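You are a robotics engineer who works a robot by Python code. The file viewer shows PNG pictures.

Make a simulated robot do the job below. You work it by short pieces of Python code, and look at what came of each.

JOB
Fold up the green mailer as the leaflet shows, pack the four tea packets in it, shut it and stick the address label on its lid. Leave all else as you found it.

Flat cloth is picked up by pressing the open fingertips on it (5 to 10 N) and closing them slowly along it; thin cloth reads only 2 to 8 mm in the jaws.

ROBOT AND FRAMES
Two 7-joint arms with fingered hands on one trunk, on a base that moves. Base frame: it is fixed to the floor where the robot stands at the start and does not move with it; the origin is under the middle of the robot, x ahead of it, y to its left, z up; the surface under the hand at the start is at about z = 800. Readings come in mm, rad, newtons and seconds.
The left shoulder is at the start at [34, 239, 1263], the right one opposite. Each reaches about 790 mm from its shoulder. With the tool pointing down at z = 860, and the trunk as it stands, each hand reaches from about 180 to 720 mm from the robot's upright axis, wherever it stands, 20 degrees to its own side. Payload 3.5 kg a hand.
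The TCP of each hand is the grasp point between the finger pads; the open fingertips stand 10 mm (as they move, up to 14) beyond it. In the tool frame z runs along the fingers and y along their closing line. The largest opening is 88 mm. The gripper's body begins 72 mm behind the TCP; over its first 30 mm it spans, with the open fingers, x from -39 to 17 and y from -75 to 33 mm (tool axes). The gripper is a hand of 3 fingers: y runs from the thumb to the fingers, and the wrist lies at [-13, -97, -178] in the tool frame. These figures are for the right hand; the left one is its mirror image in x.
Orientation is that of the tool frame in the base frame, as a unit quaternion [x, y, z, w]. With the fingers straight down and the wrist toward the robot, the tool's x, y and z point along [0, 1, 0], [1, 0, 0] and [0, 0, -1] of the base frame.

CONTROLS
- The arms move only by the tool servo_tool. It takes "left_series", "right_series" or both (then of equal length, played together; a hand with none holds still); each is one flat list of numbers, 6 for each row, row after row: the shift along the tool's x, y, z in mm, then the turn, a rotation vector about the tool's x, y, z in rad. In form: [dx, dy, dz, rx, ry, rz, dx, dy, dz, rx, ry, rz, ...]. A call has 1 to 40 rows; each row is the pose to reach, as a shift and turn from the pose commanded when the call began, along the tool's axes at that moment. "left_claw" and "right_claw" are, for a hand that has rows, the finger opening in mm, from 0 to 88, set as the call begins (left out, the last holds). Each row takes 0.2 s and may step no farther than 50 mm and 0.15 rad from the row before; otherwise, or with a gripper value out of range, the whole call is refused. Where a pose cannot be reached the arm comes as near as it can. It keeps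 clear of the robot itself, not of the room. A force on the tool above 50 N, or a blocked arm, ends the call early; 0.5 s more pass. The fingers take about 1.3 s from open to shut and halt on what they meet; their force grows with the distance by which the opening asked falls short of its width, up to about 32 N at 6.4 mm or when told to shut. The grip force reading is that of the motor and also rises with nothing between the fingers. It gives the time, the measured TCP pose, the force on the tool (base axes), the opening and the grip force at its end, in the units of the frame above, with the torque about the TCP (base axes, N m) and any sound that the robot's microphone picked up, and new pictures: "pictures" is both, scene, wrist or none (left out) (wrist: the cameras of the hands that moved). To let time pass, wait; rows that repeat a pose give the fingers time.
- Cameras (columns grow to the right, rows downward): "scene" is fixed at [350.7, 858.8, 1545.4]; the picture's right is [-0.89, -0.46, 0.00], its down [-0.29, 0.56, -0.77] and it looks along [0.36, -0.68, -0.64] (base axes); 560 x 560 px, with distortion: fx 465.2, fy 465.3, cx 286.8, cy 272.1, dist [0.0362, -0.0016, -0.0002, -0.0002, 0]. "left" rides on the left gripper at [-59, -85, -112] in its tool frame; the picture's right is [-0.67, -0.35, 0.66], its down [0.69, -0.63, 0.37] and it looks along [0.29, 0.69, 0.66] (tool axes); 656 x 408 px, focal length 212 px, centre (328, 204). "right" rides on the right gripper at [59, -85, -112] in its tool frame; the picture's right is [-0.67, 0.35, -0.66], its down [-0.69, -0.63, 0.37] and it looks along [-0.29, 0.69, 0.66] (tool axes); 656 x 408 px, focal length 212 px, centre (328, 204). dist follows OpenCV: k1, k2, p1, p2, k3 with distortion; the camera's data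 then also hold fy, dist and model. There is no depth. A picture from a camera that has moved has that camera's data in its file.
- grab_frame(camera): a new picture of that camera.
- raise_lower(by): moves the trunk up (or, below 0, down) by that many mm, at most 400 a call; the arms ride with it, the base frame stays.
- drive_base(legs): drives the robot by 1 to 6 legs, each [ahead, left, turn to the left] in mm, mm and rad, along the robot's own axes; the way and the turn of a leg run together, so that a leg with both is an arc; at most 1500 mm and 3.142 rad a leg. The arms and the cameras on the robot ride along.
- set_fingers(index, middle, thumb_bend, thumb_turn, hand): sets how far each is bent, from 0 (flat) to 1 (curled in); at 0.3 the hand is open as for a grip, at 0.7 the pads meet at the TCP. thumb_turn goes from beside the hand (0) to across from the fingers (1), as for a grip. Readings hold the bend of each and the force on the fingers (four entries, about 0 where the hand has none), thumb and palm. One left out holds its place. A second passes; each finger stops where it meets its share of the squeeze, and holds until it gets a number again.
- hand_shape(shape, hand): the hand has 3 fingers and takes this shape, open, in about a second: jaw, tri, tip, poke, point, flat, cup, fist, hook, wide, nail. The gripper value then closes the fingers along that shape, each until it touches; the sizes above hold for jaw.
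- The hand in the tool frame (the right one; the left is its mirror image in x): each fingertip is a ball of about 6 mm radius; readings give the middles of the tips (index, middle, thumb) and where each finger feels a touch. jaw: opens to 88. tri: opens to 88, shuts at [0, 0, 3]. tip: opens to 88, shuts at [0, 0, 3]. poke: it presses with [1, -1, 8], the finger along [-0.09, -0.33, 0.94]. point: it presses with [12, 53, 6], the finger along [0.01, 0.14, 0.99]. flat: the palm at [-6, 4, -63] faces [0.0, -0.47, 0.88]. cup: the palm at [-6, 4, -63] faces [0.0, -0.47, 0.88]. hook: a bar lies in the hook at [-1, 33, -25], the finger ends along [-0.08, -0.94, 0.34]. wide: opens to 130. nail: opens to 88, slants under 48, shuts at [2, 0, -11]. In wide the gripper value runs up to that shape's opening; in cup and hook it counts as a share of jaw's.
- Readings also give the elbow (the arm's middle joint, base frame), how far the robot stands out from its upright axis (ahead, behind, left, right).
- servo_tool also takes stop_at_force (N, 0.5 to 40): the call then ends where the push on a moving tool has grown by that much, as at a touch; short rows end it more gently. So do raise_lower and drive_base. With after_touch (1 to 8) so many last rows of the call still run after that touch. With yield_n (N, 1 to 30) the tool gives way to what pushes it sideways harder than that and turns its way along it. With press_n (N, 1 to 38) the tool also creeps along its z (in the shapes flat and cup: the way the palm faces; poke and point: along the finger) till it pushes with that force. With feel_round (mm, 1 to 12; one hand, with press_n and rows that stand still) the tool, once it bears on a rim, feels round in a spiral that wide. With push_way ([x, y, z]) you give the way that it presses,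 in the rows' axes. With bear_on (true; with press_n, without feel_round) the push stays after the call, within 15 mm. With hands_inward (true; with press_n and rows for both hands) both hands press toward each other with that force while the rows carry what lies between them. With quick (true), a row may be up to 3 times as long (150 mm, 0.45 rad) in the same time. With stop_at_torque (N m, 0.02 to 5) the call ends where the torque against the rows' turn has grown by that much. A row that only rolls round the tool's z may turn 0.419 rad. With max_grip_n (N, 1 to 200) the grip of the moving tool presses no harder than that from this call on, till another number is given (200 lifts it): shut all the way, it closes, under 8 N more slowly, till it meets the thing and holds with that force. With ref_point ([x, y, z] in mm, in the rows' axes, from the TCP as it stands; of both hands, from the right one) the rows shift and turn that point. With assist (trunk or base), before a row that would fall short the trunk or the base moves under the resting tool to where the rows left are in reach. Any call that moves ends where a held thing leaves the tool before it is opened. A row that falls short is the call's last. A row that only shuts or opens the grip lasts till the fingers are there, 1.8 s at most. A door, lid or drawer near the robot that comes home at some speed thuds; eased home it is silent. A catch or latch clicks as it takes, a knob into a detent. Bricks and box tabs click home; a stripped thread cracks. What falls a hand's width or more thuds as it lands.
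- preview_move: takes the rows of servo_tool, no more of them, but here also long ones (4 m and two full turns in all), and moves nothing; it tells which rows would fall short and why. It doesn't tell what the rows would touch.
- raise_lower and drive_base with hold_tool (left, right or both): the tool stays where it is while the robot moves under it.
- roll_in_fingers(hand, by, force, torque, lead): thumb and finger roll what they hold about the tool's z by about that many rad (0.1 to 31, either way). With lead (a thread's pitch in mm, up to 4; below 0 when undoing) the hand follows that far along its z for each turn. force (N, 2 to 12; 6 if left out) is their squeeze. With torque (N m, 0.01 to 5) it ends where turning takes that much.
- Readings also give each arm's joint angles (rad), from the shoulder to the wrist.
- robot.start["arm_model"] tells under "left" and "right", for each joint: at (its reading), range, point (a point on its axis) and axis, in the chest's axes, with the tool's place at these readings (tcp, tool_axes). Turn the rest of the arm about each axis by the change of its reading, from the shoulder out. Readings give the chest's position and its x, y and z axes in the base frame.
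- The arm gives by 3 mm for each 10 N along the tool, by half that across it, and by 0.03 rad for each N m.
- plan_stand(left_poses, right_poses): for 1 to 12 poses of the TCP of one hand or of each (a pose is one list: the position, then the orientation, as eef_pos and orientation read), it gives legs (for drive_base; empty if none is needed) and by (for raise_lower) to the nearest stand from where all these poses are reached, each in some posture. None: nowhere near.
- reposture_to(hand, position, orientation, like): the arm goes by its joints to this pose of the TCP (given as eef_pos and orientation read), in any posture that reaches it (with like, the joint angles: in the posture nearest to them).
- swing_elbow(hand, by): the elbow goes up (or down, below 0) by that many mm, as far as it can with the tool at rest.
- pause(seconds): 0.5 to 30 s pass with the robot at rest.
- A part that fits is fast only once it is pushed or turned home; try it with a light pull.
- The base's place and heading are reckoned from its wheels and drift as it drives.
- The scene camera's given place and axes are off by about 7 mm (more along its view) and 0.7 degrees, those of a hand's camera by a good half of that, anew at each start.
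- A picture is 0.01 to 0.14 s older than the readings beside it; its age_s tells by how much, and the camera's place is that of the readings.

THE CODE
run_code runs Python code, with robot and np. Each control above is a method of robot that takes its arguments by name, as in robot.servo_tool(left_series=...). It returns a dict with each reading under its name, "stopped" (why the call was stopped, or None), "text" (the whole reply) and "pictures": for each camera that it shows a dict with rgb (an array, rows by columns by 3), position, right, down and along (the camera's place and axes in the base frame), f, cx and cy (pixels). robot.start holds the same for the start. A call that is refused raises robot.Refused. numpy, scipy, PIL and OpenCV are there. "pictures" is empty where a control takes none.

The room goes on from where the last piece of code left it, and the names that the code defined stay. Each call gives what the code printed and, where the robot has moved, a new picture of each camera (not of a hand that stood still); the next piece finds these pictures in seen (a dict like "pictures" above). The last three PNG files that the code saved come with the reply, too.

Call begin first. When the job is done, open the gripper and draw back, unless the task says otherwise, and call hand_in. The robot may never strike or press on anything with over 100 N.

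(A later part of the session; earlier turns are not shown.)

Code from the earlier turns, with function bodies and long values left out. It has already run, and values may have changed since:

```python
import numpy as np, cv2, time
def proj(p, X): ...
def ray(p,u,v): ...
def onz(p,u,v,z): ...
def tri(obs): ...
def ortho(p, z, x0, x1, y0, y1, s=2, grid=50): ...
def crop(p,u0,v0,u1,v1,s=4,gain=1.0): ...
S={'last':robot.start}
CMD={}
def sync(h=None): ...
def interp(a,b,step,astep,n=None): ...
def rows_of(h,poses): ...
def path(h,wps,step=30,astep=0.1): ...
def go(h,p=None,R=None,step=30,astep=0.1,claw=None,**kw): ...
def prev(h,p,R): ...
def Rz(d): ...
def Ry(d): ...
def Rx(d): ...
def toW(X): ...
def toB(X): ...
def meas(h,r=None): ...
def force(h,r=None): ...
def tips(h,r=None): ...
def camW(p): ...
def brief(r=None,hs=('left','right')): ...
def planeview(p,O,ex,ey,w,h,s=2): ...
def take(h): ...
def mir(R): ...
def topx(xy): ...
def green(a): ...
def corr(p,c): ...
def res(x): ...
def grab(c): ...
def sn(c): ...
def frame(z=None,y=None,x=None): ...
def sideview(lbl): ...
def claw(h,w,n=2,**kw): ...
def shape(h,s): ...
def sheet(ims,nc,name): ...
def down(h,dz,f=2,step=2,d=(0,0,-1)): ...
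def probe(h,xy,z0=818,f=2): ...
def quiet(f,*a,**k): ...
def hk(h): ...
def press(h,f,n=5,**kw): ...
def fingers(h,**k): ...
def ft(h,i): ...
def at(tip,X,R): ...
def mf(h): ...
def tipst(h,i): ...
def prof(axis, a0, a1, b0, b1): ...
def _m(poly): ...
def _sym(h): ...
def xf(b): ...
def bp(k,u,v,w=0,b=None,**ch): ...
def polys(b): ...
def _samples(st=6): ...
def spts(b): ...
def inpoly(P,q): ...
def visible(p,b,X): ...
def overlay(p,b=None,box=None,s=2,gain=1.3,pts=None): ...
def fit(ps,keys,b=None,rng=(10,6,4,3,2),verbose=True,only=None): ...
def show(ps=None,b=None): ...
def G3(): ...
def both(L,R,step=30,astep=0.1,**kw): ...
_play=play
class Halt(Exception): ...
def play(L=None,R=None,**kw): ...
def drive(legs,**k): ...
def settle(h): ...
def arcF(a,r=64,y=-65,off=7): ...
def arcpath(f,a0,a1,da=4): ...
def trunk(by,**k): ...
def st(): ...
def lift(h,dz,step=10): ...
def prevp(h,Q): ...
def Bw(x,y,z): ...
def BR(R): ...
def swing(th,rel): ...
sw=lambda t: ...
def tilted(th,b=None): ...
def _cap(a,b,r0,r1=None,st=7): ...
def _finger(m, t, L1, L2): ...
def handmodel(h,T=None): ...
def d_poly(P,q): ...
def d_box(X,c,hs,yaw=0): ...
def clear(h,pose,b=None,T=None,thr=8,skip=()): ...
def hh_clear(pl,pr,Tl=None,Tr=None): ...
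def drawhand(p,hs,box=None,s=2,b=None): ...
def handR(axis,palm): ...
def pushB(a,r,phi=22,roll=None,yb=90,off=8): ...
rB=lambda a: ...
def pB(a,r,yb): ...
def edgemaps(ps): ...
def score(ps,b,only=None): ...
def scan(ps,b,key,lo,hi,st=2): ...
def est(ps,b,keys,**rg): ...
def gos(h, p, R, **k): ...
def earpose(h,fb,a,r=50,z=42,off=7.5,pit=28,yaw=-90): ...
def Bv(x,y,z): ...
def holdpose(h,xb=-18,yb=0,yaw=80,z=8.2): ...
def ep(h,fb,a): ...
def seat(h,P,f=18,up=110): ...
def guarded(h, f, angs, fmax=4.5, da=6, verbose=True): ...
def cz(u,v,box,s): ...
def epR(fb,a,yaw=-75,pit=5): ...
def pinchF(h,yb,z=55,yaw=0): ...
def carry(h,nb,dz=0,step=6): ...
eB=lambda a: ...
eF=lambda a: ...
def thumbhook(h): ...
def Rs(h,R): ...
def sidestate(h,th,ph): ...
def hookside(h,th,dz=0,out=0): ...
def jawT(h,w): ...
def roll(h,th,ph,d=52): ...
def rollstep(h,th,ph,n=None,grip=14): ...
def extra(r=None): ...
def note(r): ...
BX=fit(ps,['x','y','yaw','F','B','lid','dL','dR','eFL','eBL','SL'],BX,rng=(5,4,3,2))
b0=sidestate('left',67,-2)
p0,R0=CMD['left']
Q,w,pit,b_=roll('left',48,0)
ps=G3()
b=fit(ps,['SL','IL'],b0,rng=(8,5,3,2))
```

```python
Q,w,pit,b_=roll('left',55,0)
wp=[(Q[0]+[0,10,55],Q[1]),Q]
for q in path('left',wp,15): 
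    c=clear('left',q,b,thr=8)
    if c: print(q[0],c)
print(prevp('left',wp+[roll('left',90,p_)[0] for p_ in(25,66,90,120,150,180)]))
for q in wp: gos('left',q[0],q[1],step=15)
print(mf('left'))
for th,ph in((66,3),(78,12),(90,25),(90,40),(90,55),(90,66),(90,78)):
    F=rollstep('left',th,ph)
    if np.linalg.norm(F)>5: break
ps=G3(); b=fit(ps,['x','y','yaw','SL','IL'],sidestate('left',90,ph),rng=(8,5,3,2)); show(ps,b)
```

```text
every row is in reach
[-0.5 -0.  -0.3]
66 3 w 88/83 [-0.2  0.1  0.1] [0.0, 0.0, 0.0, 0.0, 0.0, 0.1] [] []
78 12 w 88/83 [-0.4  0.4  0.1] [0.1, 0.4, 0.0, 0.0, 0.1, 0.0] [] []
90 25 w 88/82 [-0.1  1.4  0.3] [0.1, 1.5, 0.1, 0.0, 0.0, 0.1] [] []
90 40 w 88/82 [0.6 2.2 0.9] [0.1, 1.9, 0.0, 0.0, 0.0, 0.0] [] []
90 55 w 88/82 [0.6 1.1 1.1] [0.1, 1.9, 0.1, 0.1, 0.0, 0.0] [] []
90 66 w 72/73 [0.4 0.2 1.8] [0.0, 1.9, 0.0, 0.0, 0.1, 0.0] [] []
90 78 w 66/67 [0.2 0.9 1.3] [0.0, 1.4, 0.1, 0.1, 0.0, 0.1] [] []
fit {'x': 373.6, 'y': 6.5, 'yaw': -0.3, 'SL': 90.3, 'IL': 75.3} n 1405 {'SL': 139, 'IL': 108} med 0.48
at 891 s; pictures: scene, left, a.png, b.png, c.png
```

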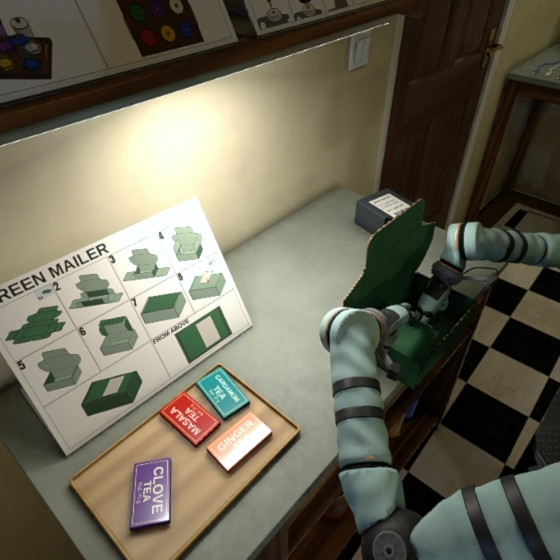

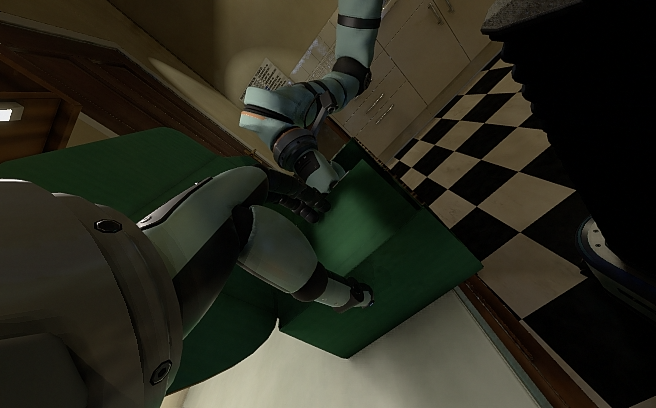

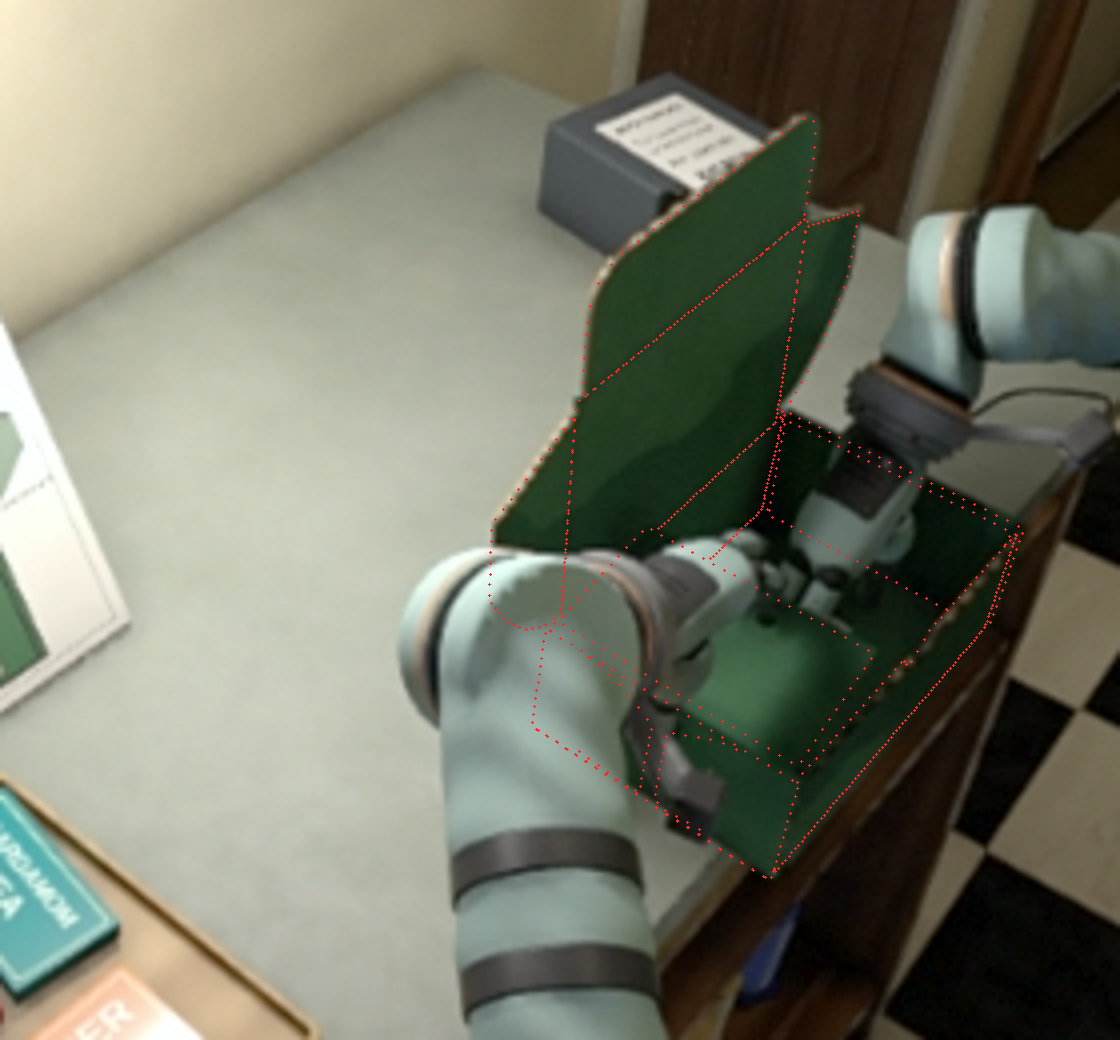

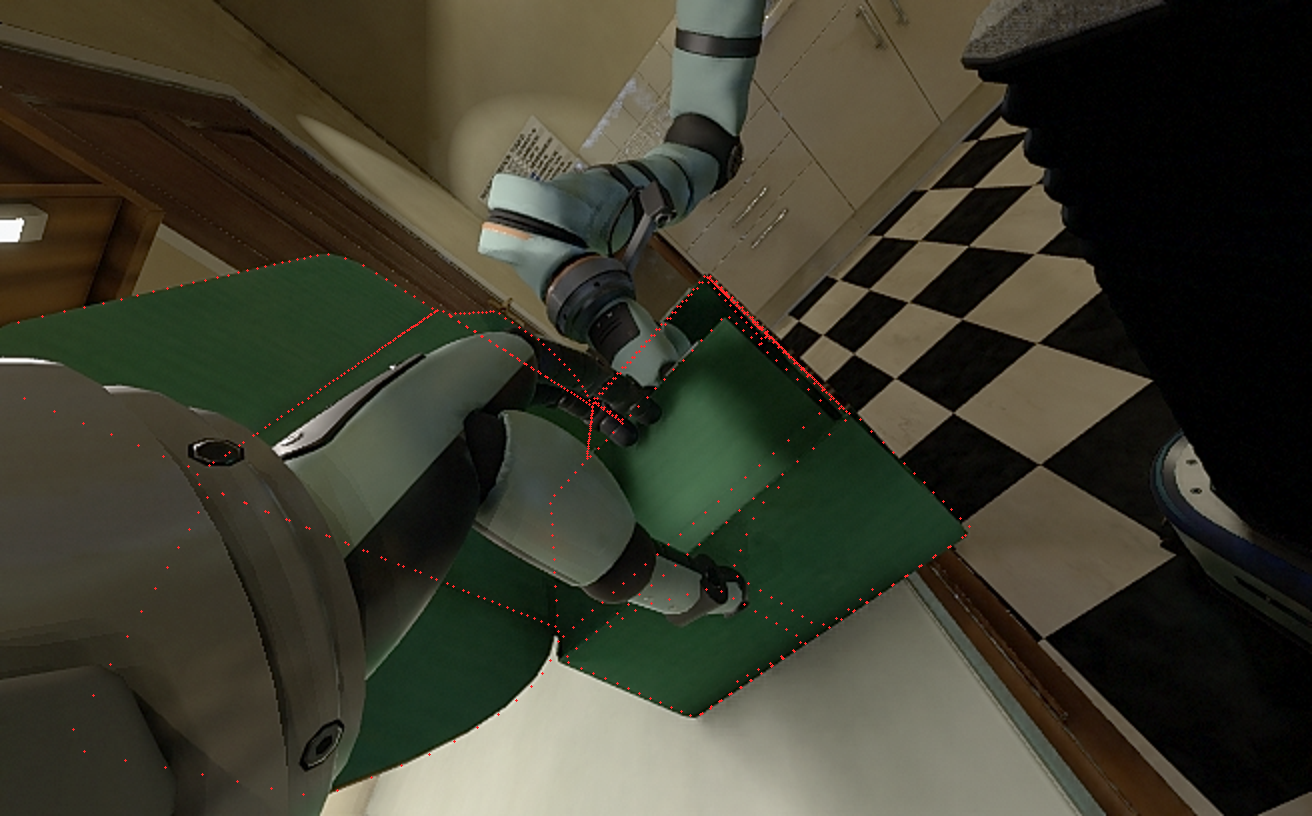

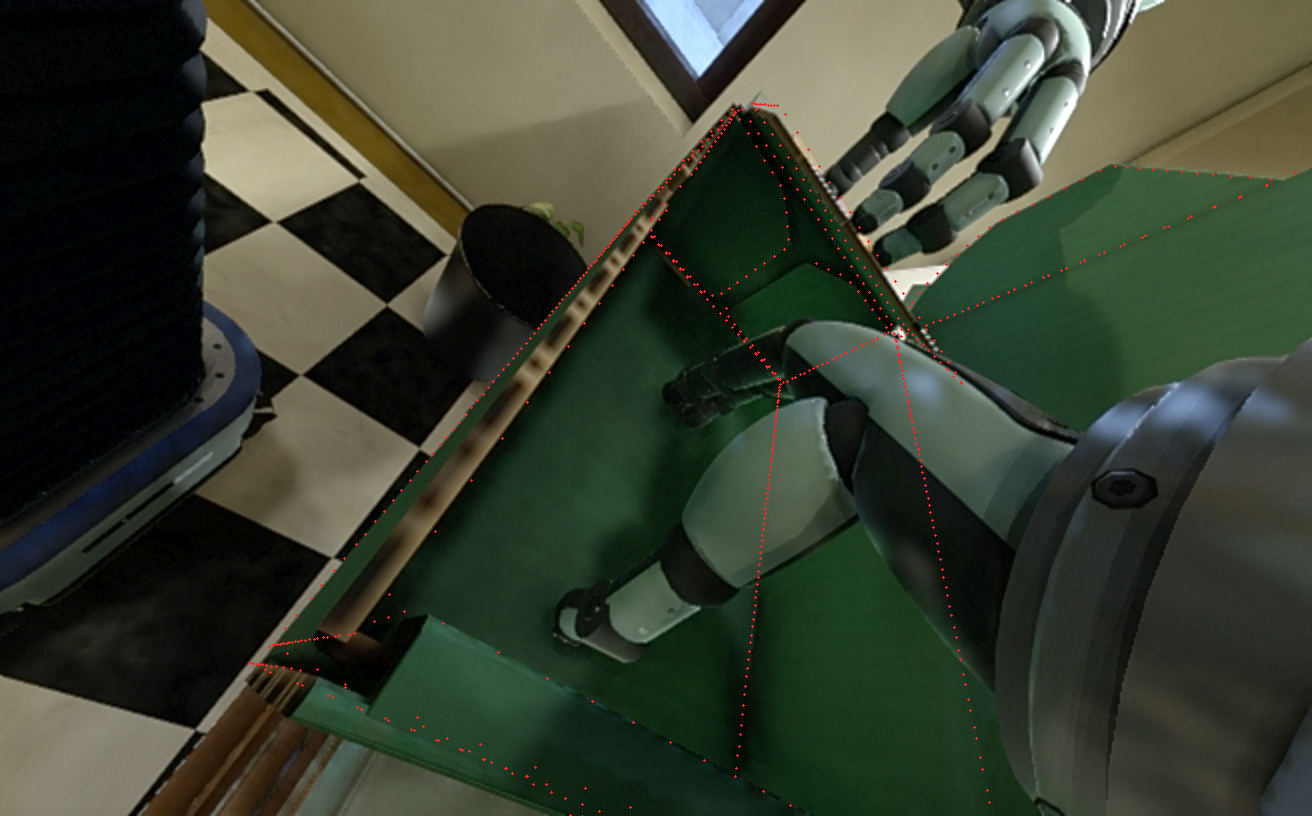

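```python
for ph in (86,93,100,108,116,124,132,140,148,155):
    F=rollstep('left',90,ph)
    if np.linalg.norm(F)>5: break
ps=G3(); b=fit(ps,['x','y','yaw','SL','IL'],sidestate('left',90,ph),rng=(6,5,3,2)); show(ps,b)
```

```text
90 86 w 60/60 [0.  0.8 0.9] [0.1, 1.4, 0.0, 0.0, 0.0, 0.1] [] []
90 93 w 56/57 [0.  0.4 1.3] [0.0, 1.0, 0.0, 0.0, 0.2, 0.0] [] []
90 100 w 55/57 [-0.  -0.6  1.7] [0.0, 1.4, 0.1, 0.0, 0.1, 0.0] [] []
90 108 w 53/47 [-0.1  2.8  1.6] [0.2, 0.8, 0.1, 0.1, 1.9, 0.0] [] []
90 116 w 51/50 [-0.4  0.5  1.5] [0.1, 1.0, 0.1, 0.0, 1.1, 0.0] [] []
90 124 w 49/48 [0.4 1.2 2.2] [0.5, 0.6, 0.0, 0.0, 1.2, 0.1] [] []
90 132 w 45/43 [0.5 2.  2.9] [0.7, 0.8, 0.0, 0.1, 2.0, 0.1] [] []
90 140 w 41/41 [0.4 0.7 2.3] [0.8, 0.8, 0.1, 0.1, 0.7, 0.0] [] []
90 148 w 36/33 [-1.   2.5  2.2] [1.0, 0.8, 0.1, 0.0, 3.0, 0.0] [] []
90 155 w 31/30 [0.1 3.  3.9] [0.9, 0.5, 0.1, 0.0, 2.1, 0.0] [] []
fit {'x': 373.4, 'y': 5.2, 'yaw': -0.2, 'SL': 89.4, 'IL': 150.7} n 1206 {'SL': 88, 'IL': 69} med 0.49
at 908 s; pictures: scene, left, a.png, b.png, c.png
```

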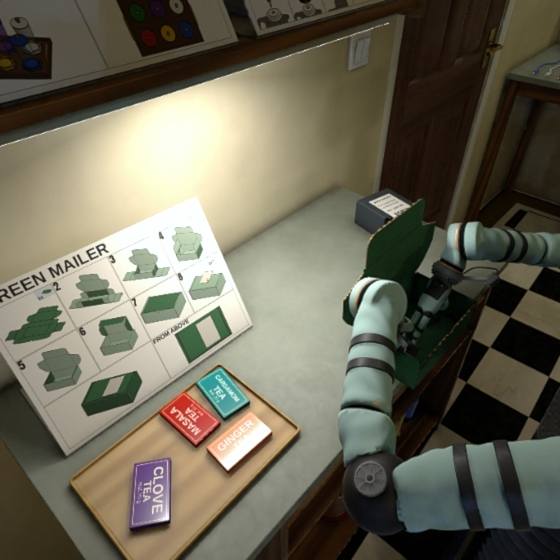

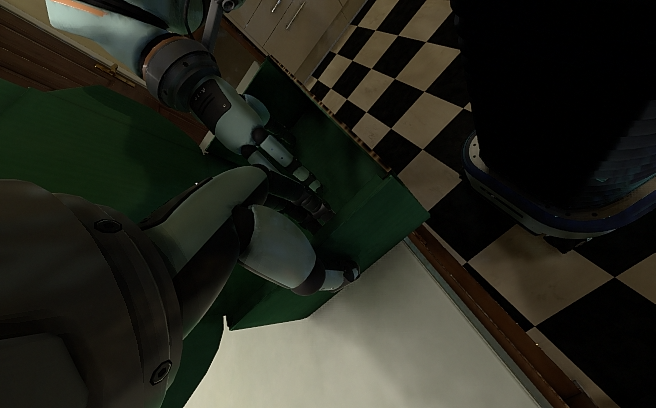

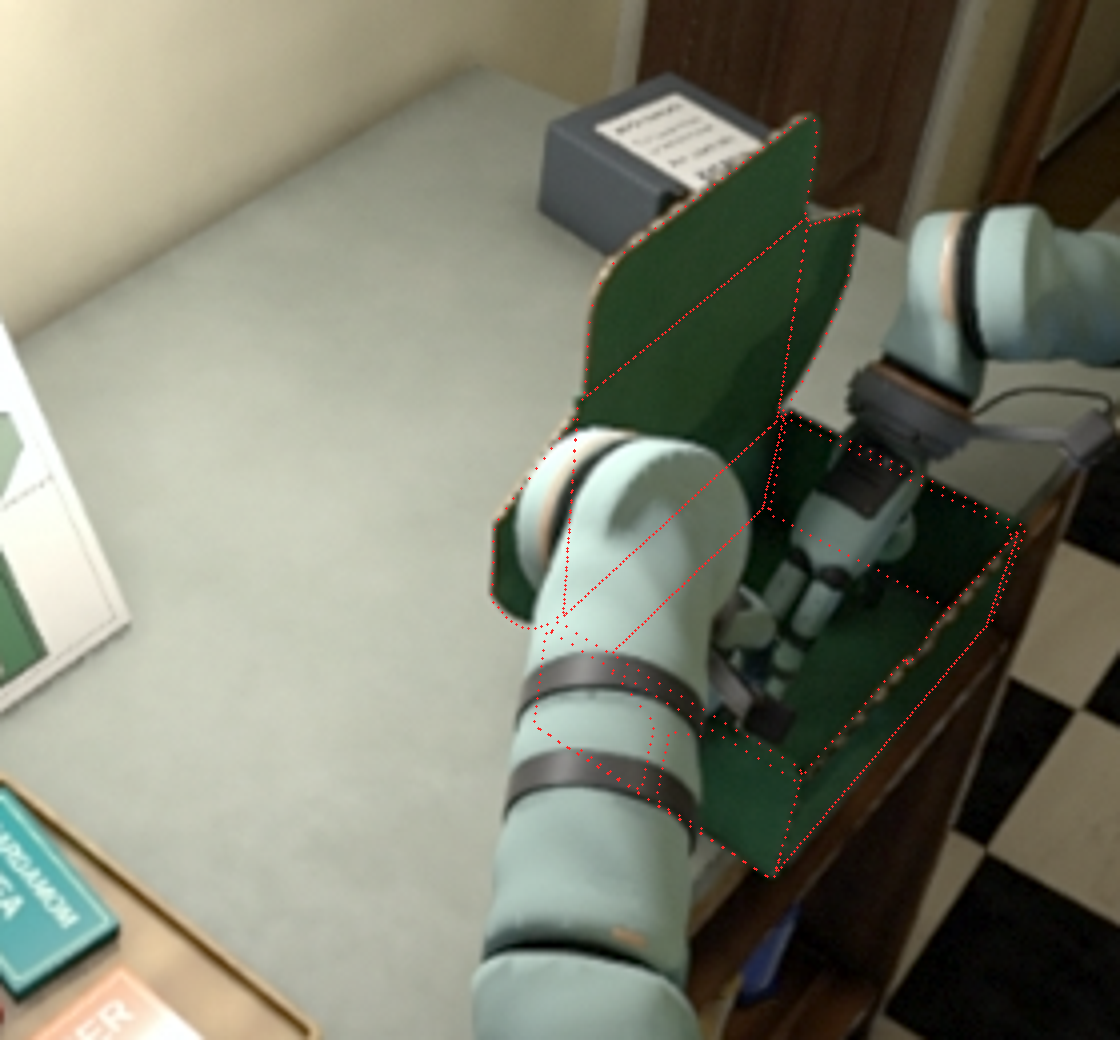

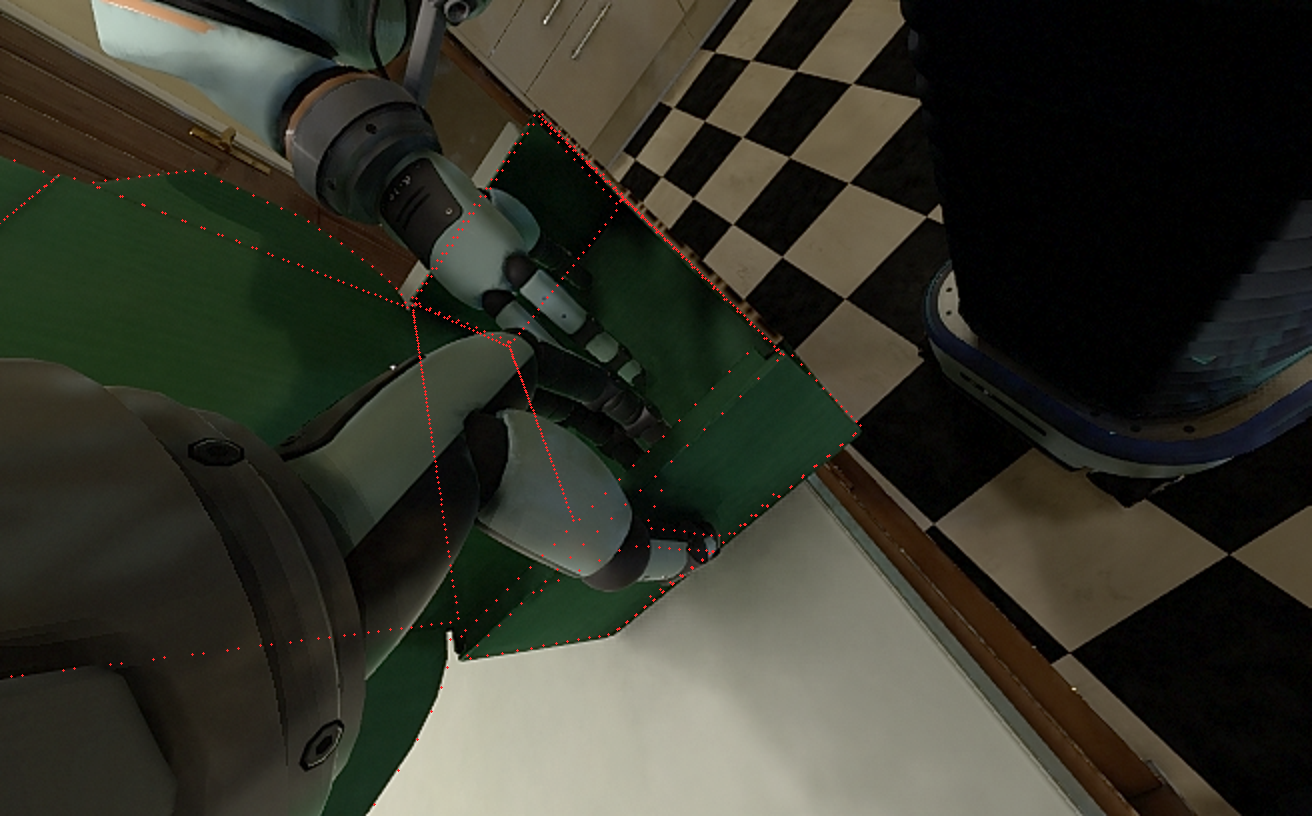

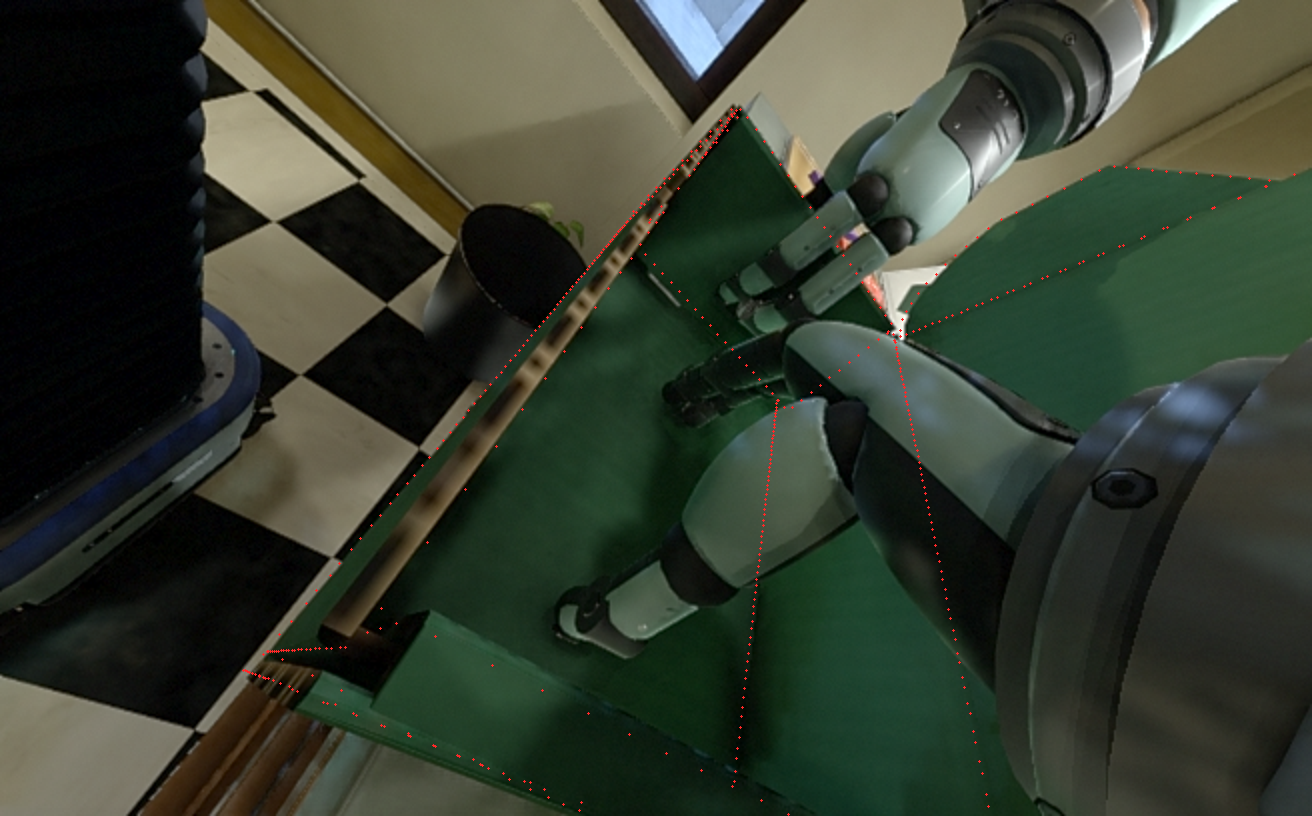

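```python
def rs2(h,ph,dz,dy=0,grip=14,w=None):
    Q,w0,pit,b=roll(h,90,ph); w=w0 if w is None else w
    for i in range(4):
        r=_play(**{hk(h):path(h,[(Q[0]+[0,dy,dz],Q[1])],3,0.05)},**{h+'_claw':float(w),'max_grip_n':grip})
        if not r['stopped']: break
        if 'held thing' not in r['stopped']: raise Halt(r['stopped'])
    F=mf(h); print(ph,'w %.0f/%.1f'%(w,S['last'][h+'_gripper_width']),F,S['last'][h+'_finger forces'],meas(h)[0]); return F
for ph,dz in((162,3),(168,5),(174,6),(180,6)):
    F=rs2('left',ph,dz,1)
    if np.linalg.norm(F)>8: break
```

```text
162 w 25/25.8 [0.3 2.  2.4] [0.9, 0.4, 0.0, 0.0, 1.9, 0.0] [364.8 105.3 836.2]
168 w 20/23.5 [ 1.2 -0.3  2.2] [7.4, 3.3, 0.0, 0.0, 10.8, 0.1] [364.1 109.3 835.4]
174 w 15/22.7 [ 0.6 -4.   4.6] [9.0, 5.2, 0.0, 0.0, 9.8, 0.1] [365.1 109.5 834.8]
  !! left off by 6.5 mm 0.002 rad
180 w 10/22.7 [ 0.6 -7.5  8.9] [10.0, 7.0, 0.1, 0.0, 9.1, 0.0] [364.3 112.1 834.8]
at 916 s; pictures: scene, left
```

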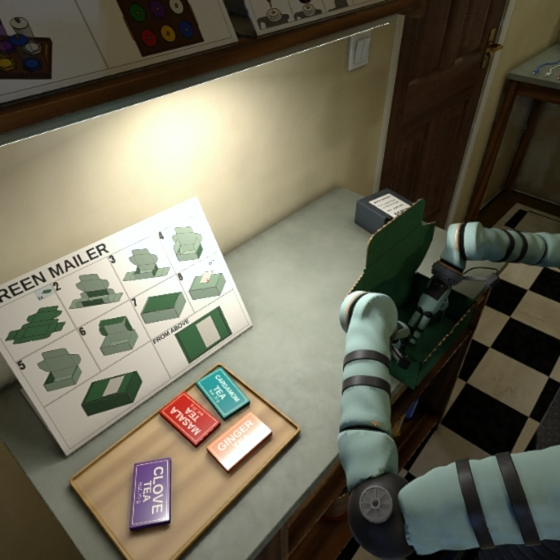

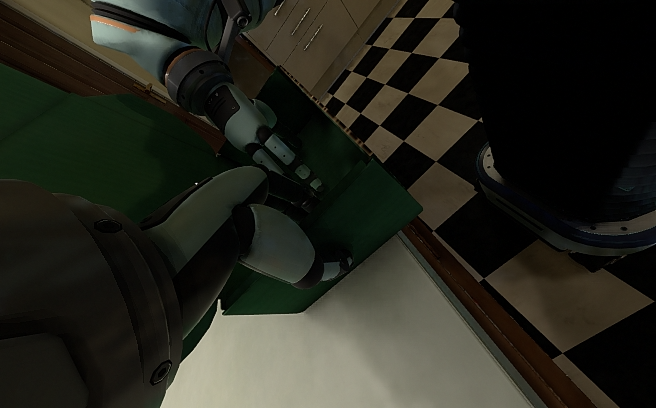

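```python
for k in range(6):
    p,R=CMD['left']
    r=_play(L=[(p+[0,-0.5,1.0],R),(p+[0,-1.0,2.0],R),(p+[0,-1.0,2.0],R)],left_claw=3,max_grip_n=18)
    F=mf('left'); w=S['last']['left_gripper_width']; print(k,r['stopped'],w,F,S['last']['left_finger forces'],meas('left')[0],force('right'))
    if w<12 or F[2]<-4: break
```

```text
0 None 22.8 [ 1.  -5.1  4. ] [9.9, 5.0, 0.0, 0.0, 10.9, 0.0] [365.5 111.5 834.6] [ 1.3  2.  20.2]
1 None 21.7 [ 1.9 -3.2  0.3] [8.2, 4.4, 0.0, 0.1, 10.2, 0.0] [365.2 111.4 835.1] [ 0.3  1.6 19.9]
2 None 14.4 [1.8 1.  0.1] [7.0, 4.2, 0.1, 0.1, 13.2, 0.0] [365.9 111.1 836. ] [-0.5  1.4 19.7]
3 None 13.8 [-0.5  3.2  0.1] [6.1, 3.6, 0.1, 0.1, 13.7, 0.0] [365.6 112.5 836.1] [-0.3 -0.1 19.5]
4 None 13.7 [ 0.3  4.4 -2.8] [5.4, 2.8, 0.1, 0.1, 13.3, 0.0] [365.  110.3 837.7] [ 0.6 -1.2 19.7]
5 None 12.9 [-0.5  6.2 -4. ] [4.6, 2.0, 0.1, 0.0, 13.1, 0.0] [365.2 109.7 838.7] [-0.9 -2.  20.5]
at 927 s; pictures: scene, left
```

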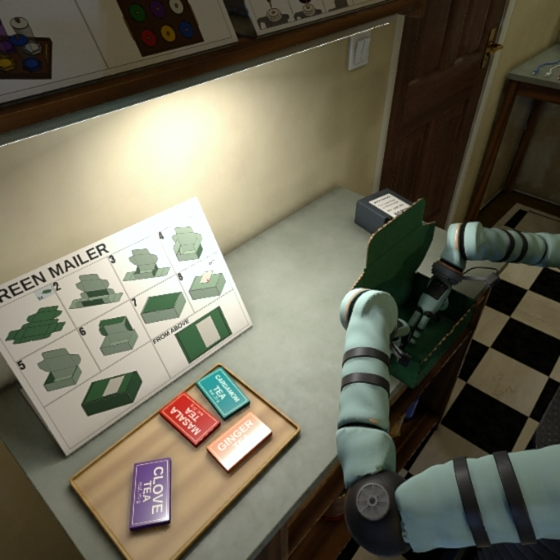

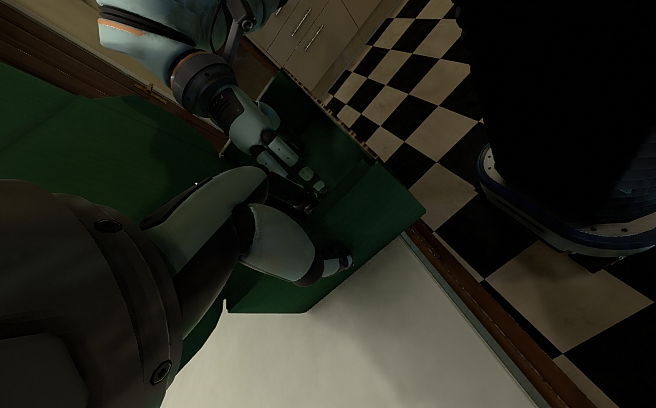

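```python
p,R=CMD['left']
r=_play(L=[(p+[0,2,-1.0],R),(p+[0,4,-2.0],R),(p+[0,4,-2.0],R)],left_claw=0,max_grip_n=24)
F=mf('left'); print(r['stopped'],S['last']['left_gripper_width'],F,S['last']['left_finger forces'],meas('left')[0],S['last'].get('left_touch'))
p,R=CMD['left']
r=_play(L=[(p+[0,1,0],R),(p+[0,2,0],R),(p+[0,2,0],R)],left_claw=0,max_grip_n=31)
F=mf('left'); print(r['stopped'],S['last']['left_gripper_width'],F,S['last']['left_finger forces'],meas('left')[0],S['last'].get('left_touch'))
ps=G3(); crop(ps[2],290,30,480,230,5,2).save('a.png')
```

```text
None 8.5 [-0.1  2.1 -0.3] [10.9, 6.4, 0.0, 0.0, 18.3, 0.0] [366.  112.2 839. ] [[-6.0, 4.0, 1.9], [9.3, 4.5, 0.4], [-0.5, -4.7, 1.4]]
None 8.0 [-1.4 -2.6  0.1] [15.8, 10.3, 0.1, 0.0, 23.9, 0.1] [366.1 113.4 839.3] [[-6.2, 5.4, 0.8], [8.5, 5.2, 0.6], [-1.1, -4.5, 0.8]]
at 933 s; pictures: scene, left, a.png
```

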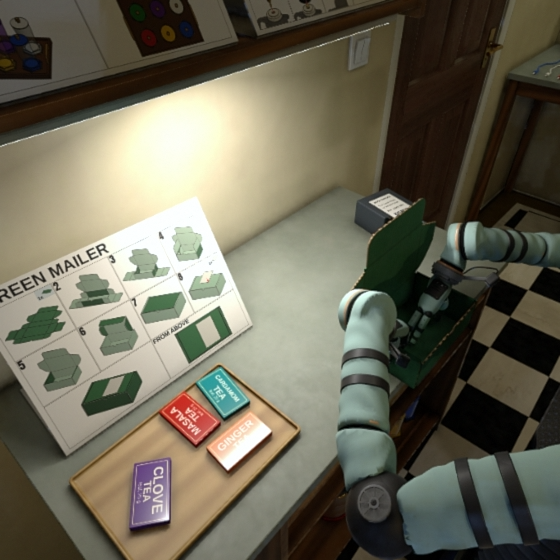

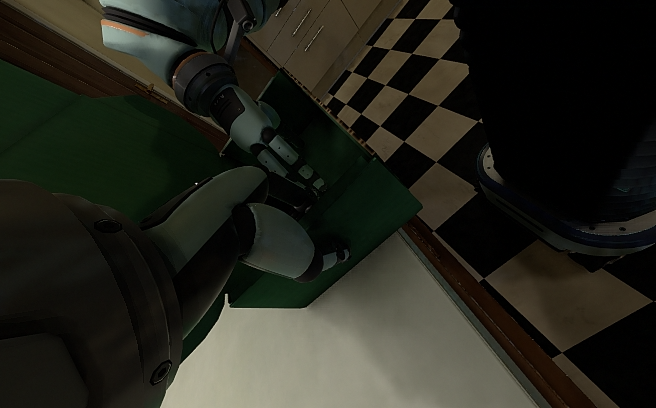

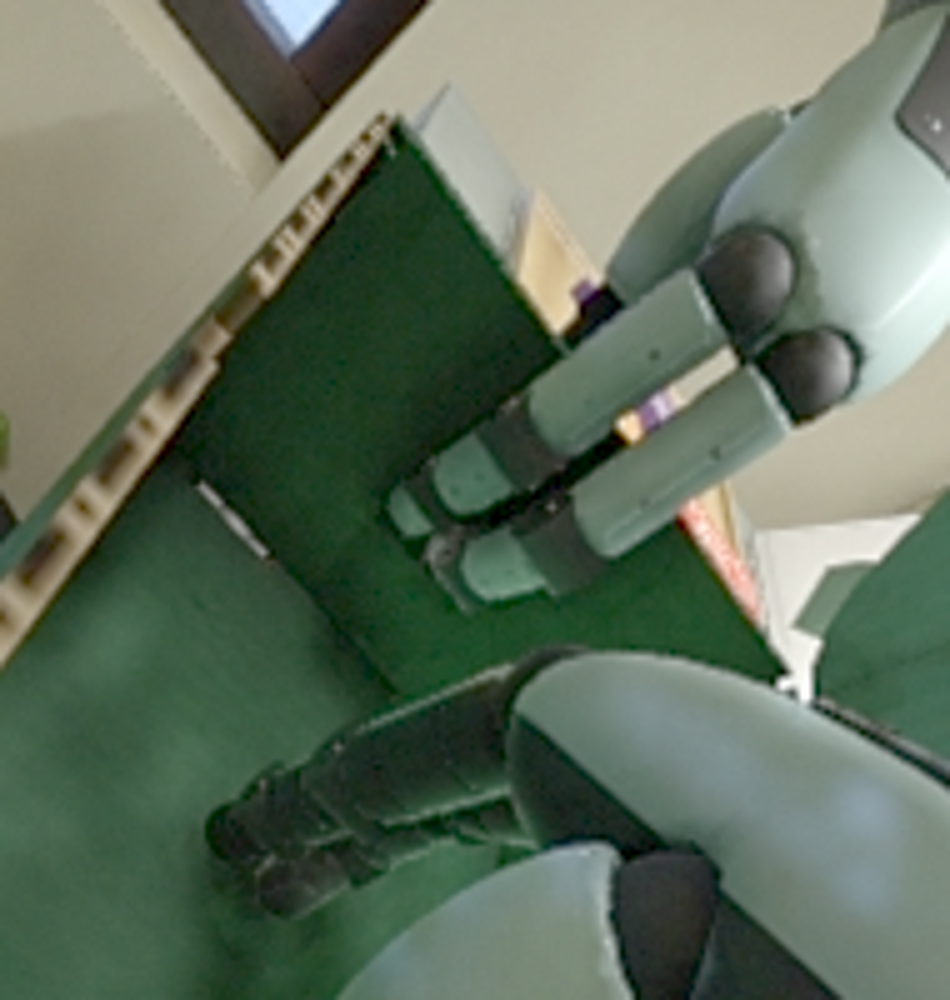

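```python
r=claw('left',12,n=3,max_grip_n=30); print(r['left_gripper_width'],r['left_finger_force'],mf('left'),r['left_finger forces'],r.get('left_touch'))
ps=G3(); crop(ps[2],290,30,480,230,5,2).save('a.png')
```

```text
>> ['heard: click, click']
12.3 11.2 [0.7 0.3 0.9] [7.8, 2.3, 0.0, 0.0, 11.0, 0.0] [[-3.9, 5.9, 2.5], [8.8, 5.7, 2.2], [0.3, -3.8, 1.3]]
at 938 s; pictures: scene, left, a.png
```

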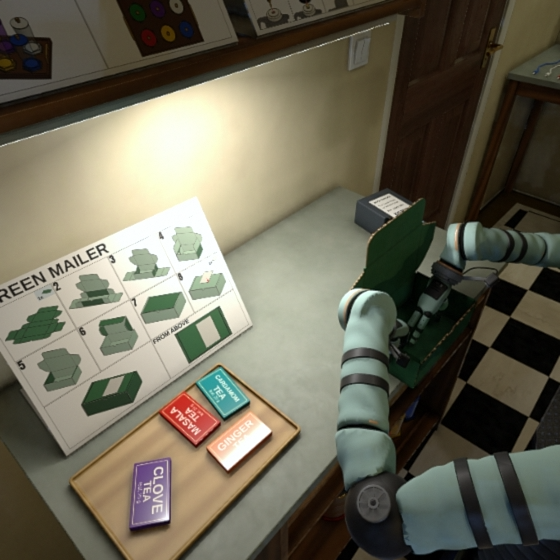

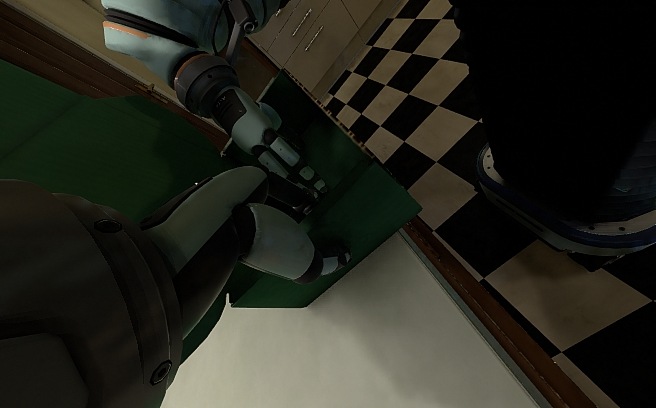

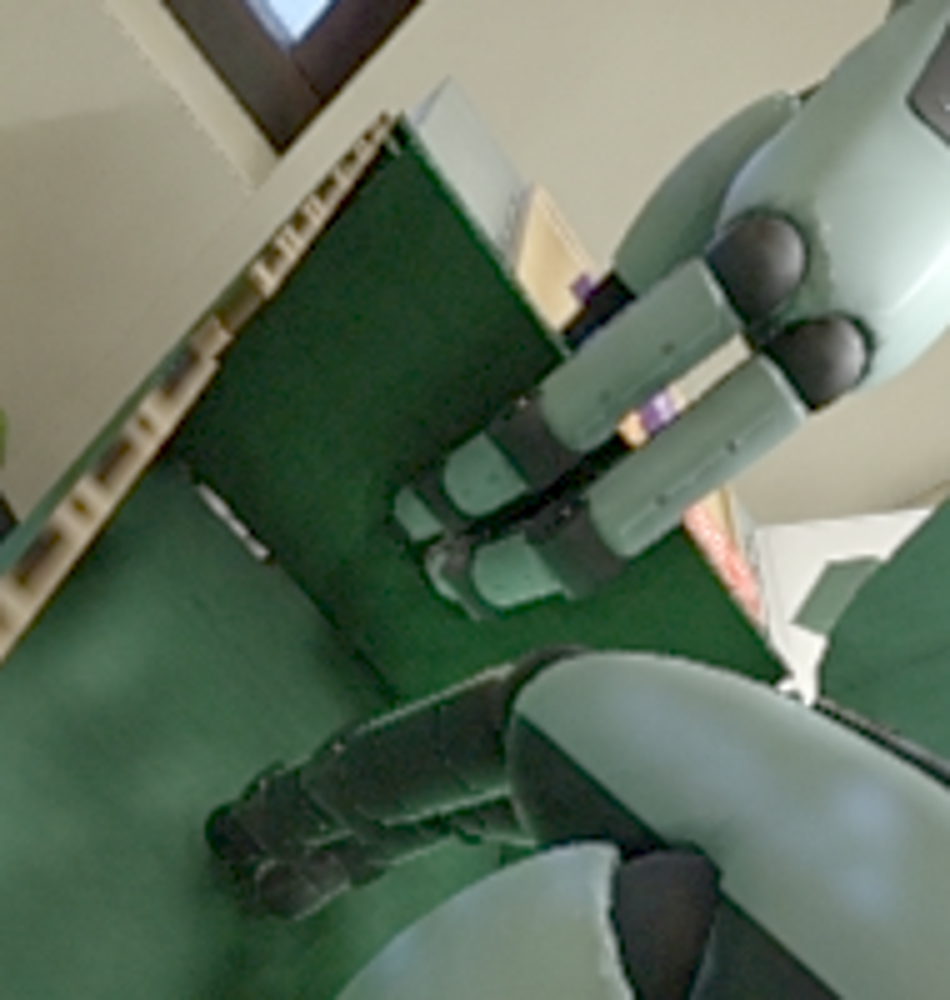

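```python
for w in (17,30):
    r=claw('left',w,n=3,max_grip_n=30); print(r['left_gripper_width'],r['left_finger_force'],mf('left'),r['left_finger forces'],r.get('left_touch'))
ps=G3(); crop(ps[2],290,30,480,230,5,2).save('a.png')
```

```text
15.9 0.0 [-0.3 -0.1  0.1] [0.0, 0.0, 0.1, 0.0, 0.0, 0.1] None
28.5 0.0 [ 0.  -0.1 -0. ] [0.0, 0.0, 0.1, 0.1, 0.0, 0.0] None
at 943 s; pictures: scene, left, a.png
```

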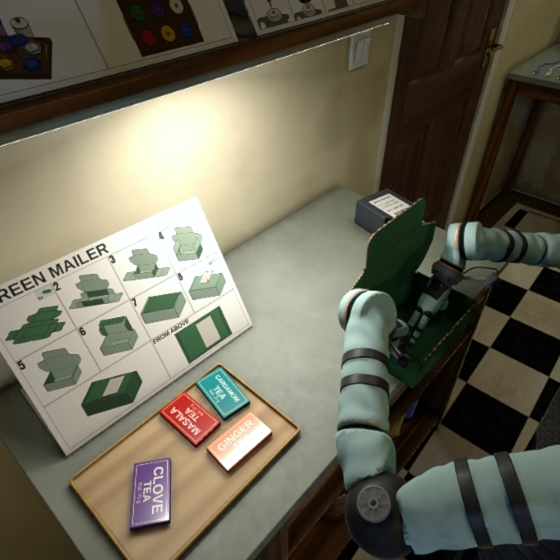

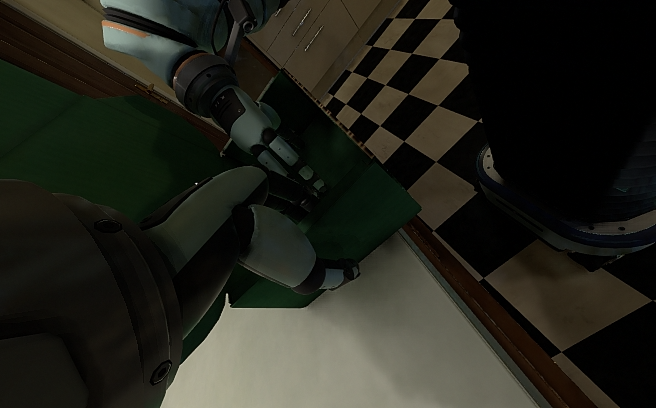

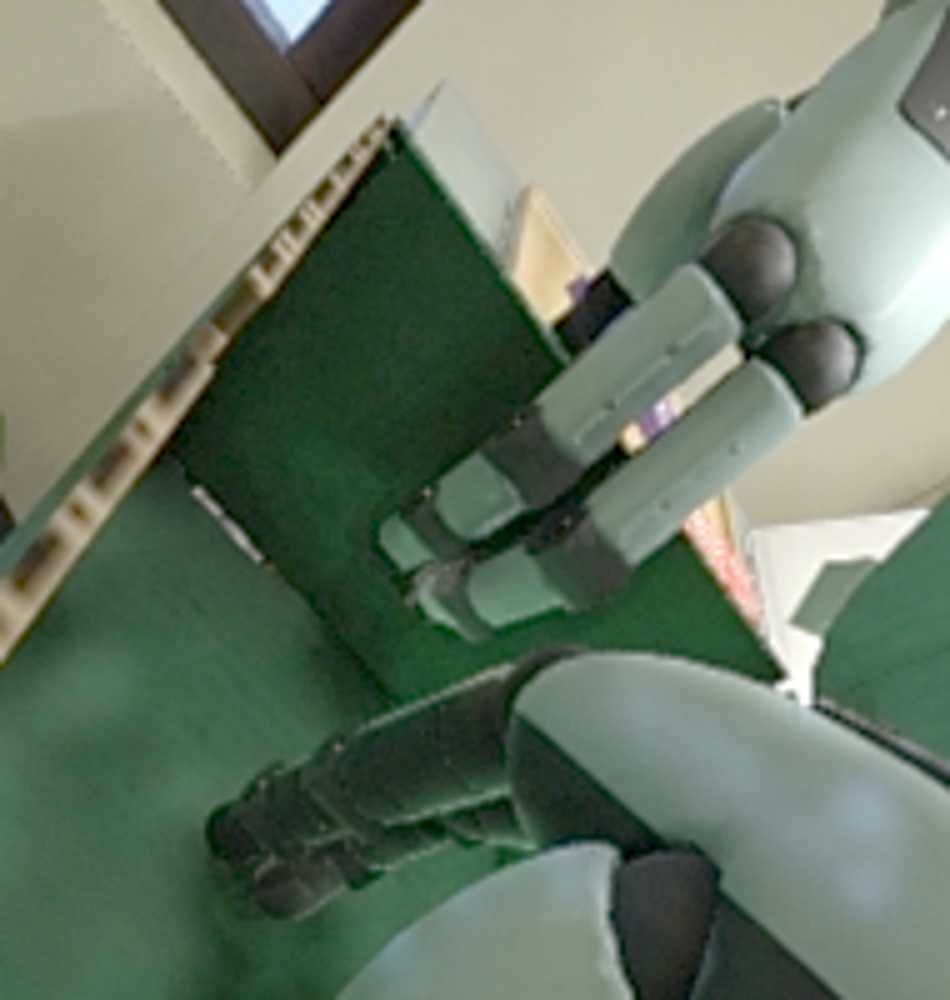

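```python
BX.update(SL=90,IL=180)
settle('left')
gos('left',CMD['left'][0]+[0,0,85],None,step=12)
gos('left',CMD['left'][0]+[-20,70,30],None,step=25,claw=88)
lift('right',15,5); gos('right',CMD['right'][0]+[-8,0,35],None,step=12)
ps=G3(); BX=fit(ps,['x','y','yaw','F','B','lid','dL','dR'],BX,rng=(5,4,3,2)); 
pr=ps[2]; uv=proj(pr,Bw(0,106,0)); print(uv)
u,v=uv.astype(int); crop(pr,u-80,v-80,u+80,v+80,6,2).save('a.png')
pl=ps[1]; uv=proj(pl,Bw(0,-106,0)); print(uv)
u,v=uv.astype(int); crop(pl,u-70,v-70,u+70,v+70,6,2.2).save('b.png')
crop(ps[0],340,250,490,400,6,1.8).save('c.png')
```

```text
!! right off by 10.1 mm 0.025 rad
fit {'x': 373.0, 'y': 4.0, 'yaw': -0.8, 'F': 91.2, 'B': 89.7, 'lid': -3.1, 'dL': 0.8, 'dR': -2.2} n 1280 {'F': 193, 'B': 115, 'lid': 148, 'dL': 47, 'dR': 87} med 0.41
[336.9 174.6]
[320.  164.9]
at 952 s; pictures: scene, right, left, a.png, b.png, c.png
```

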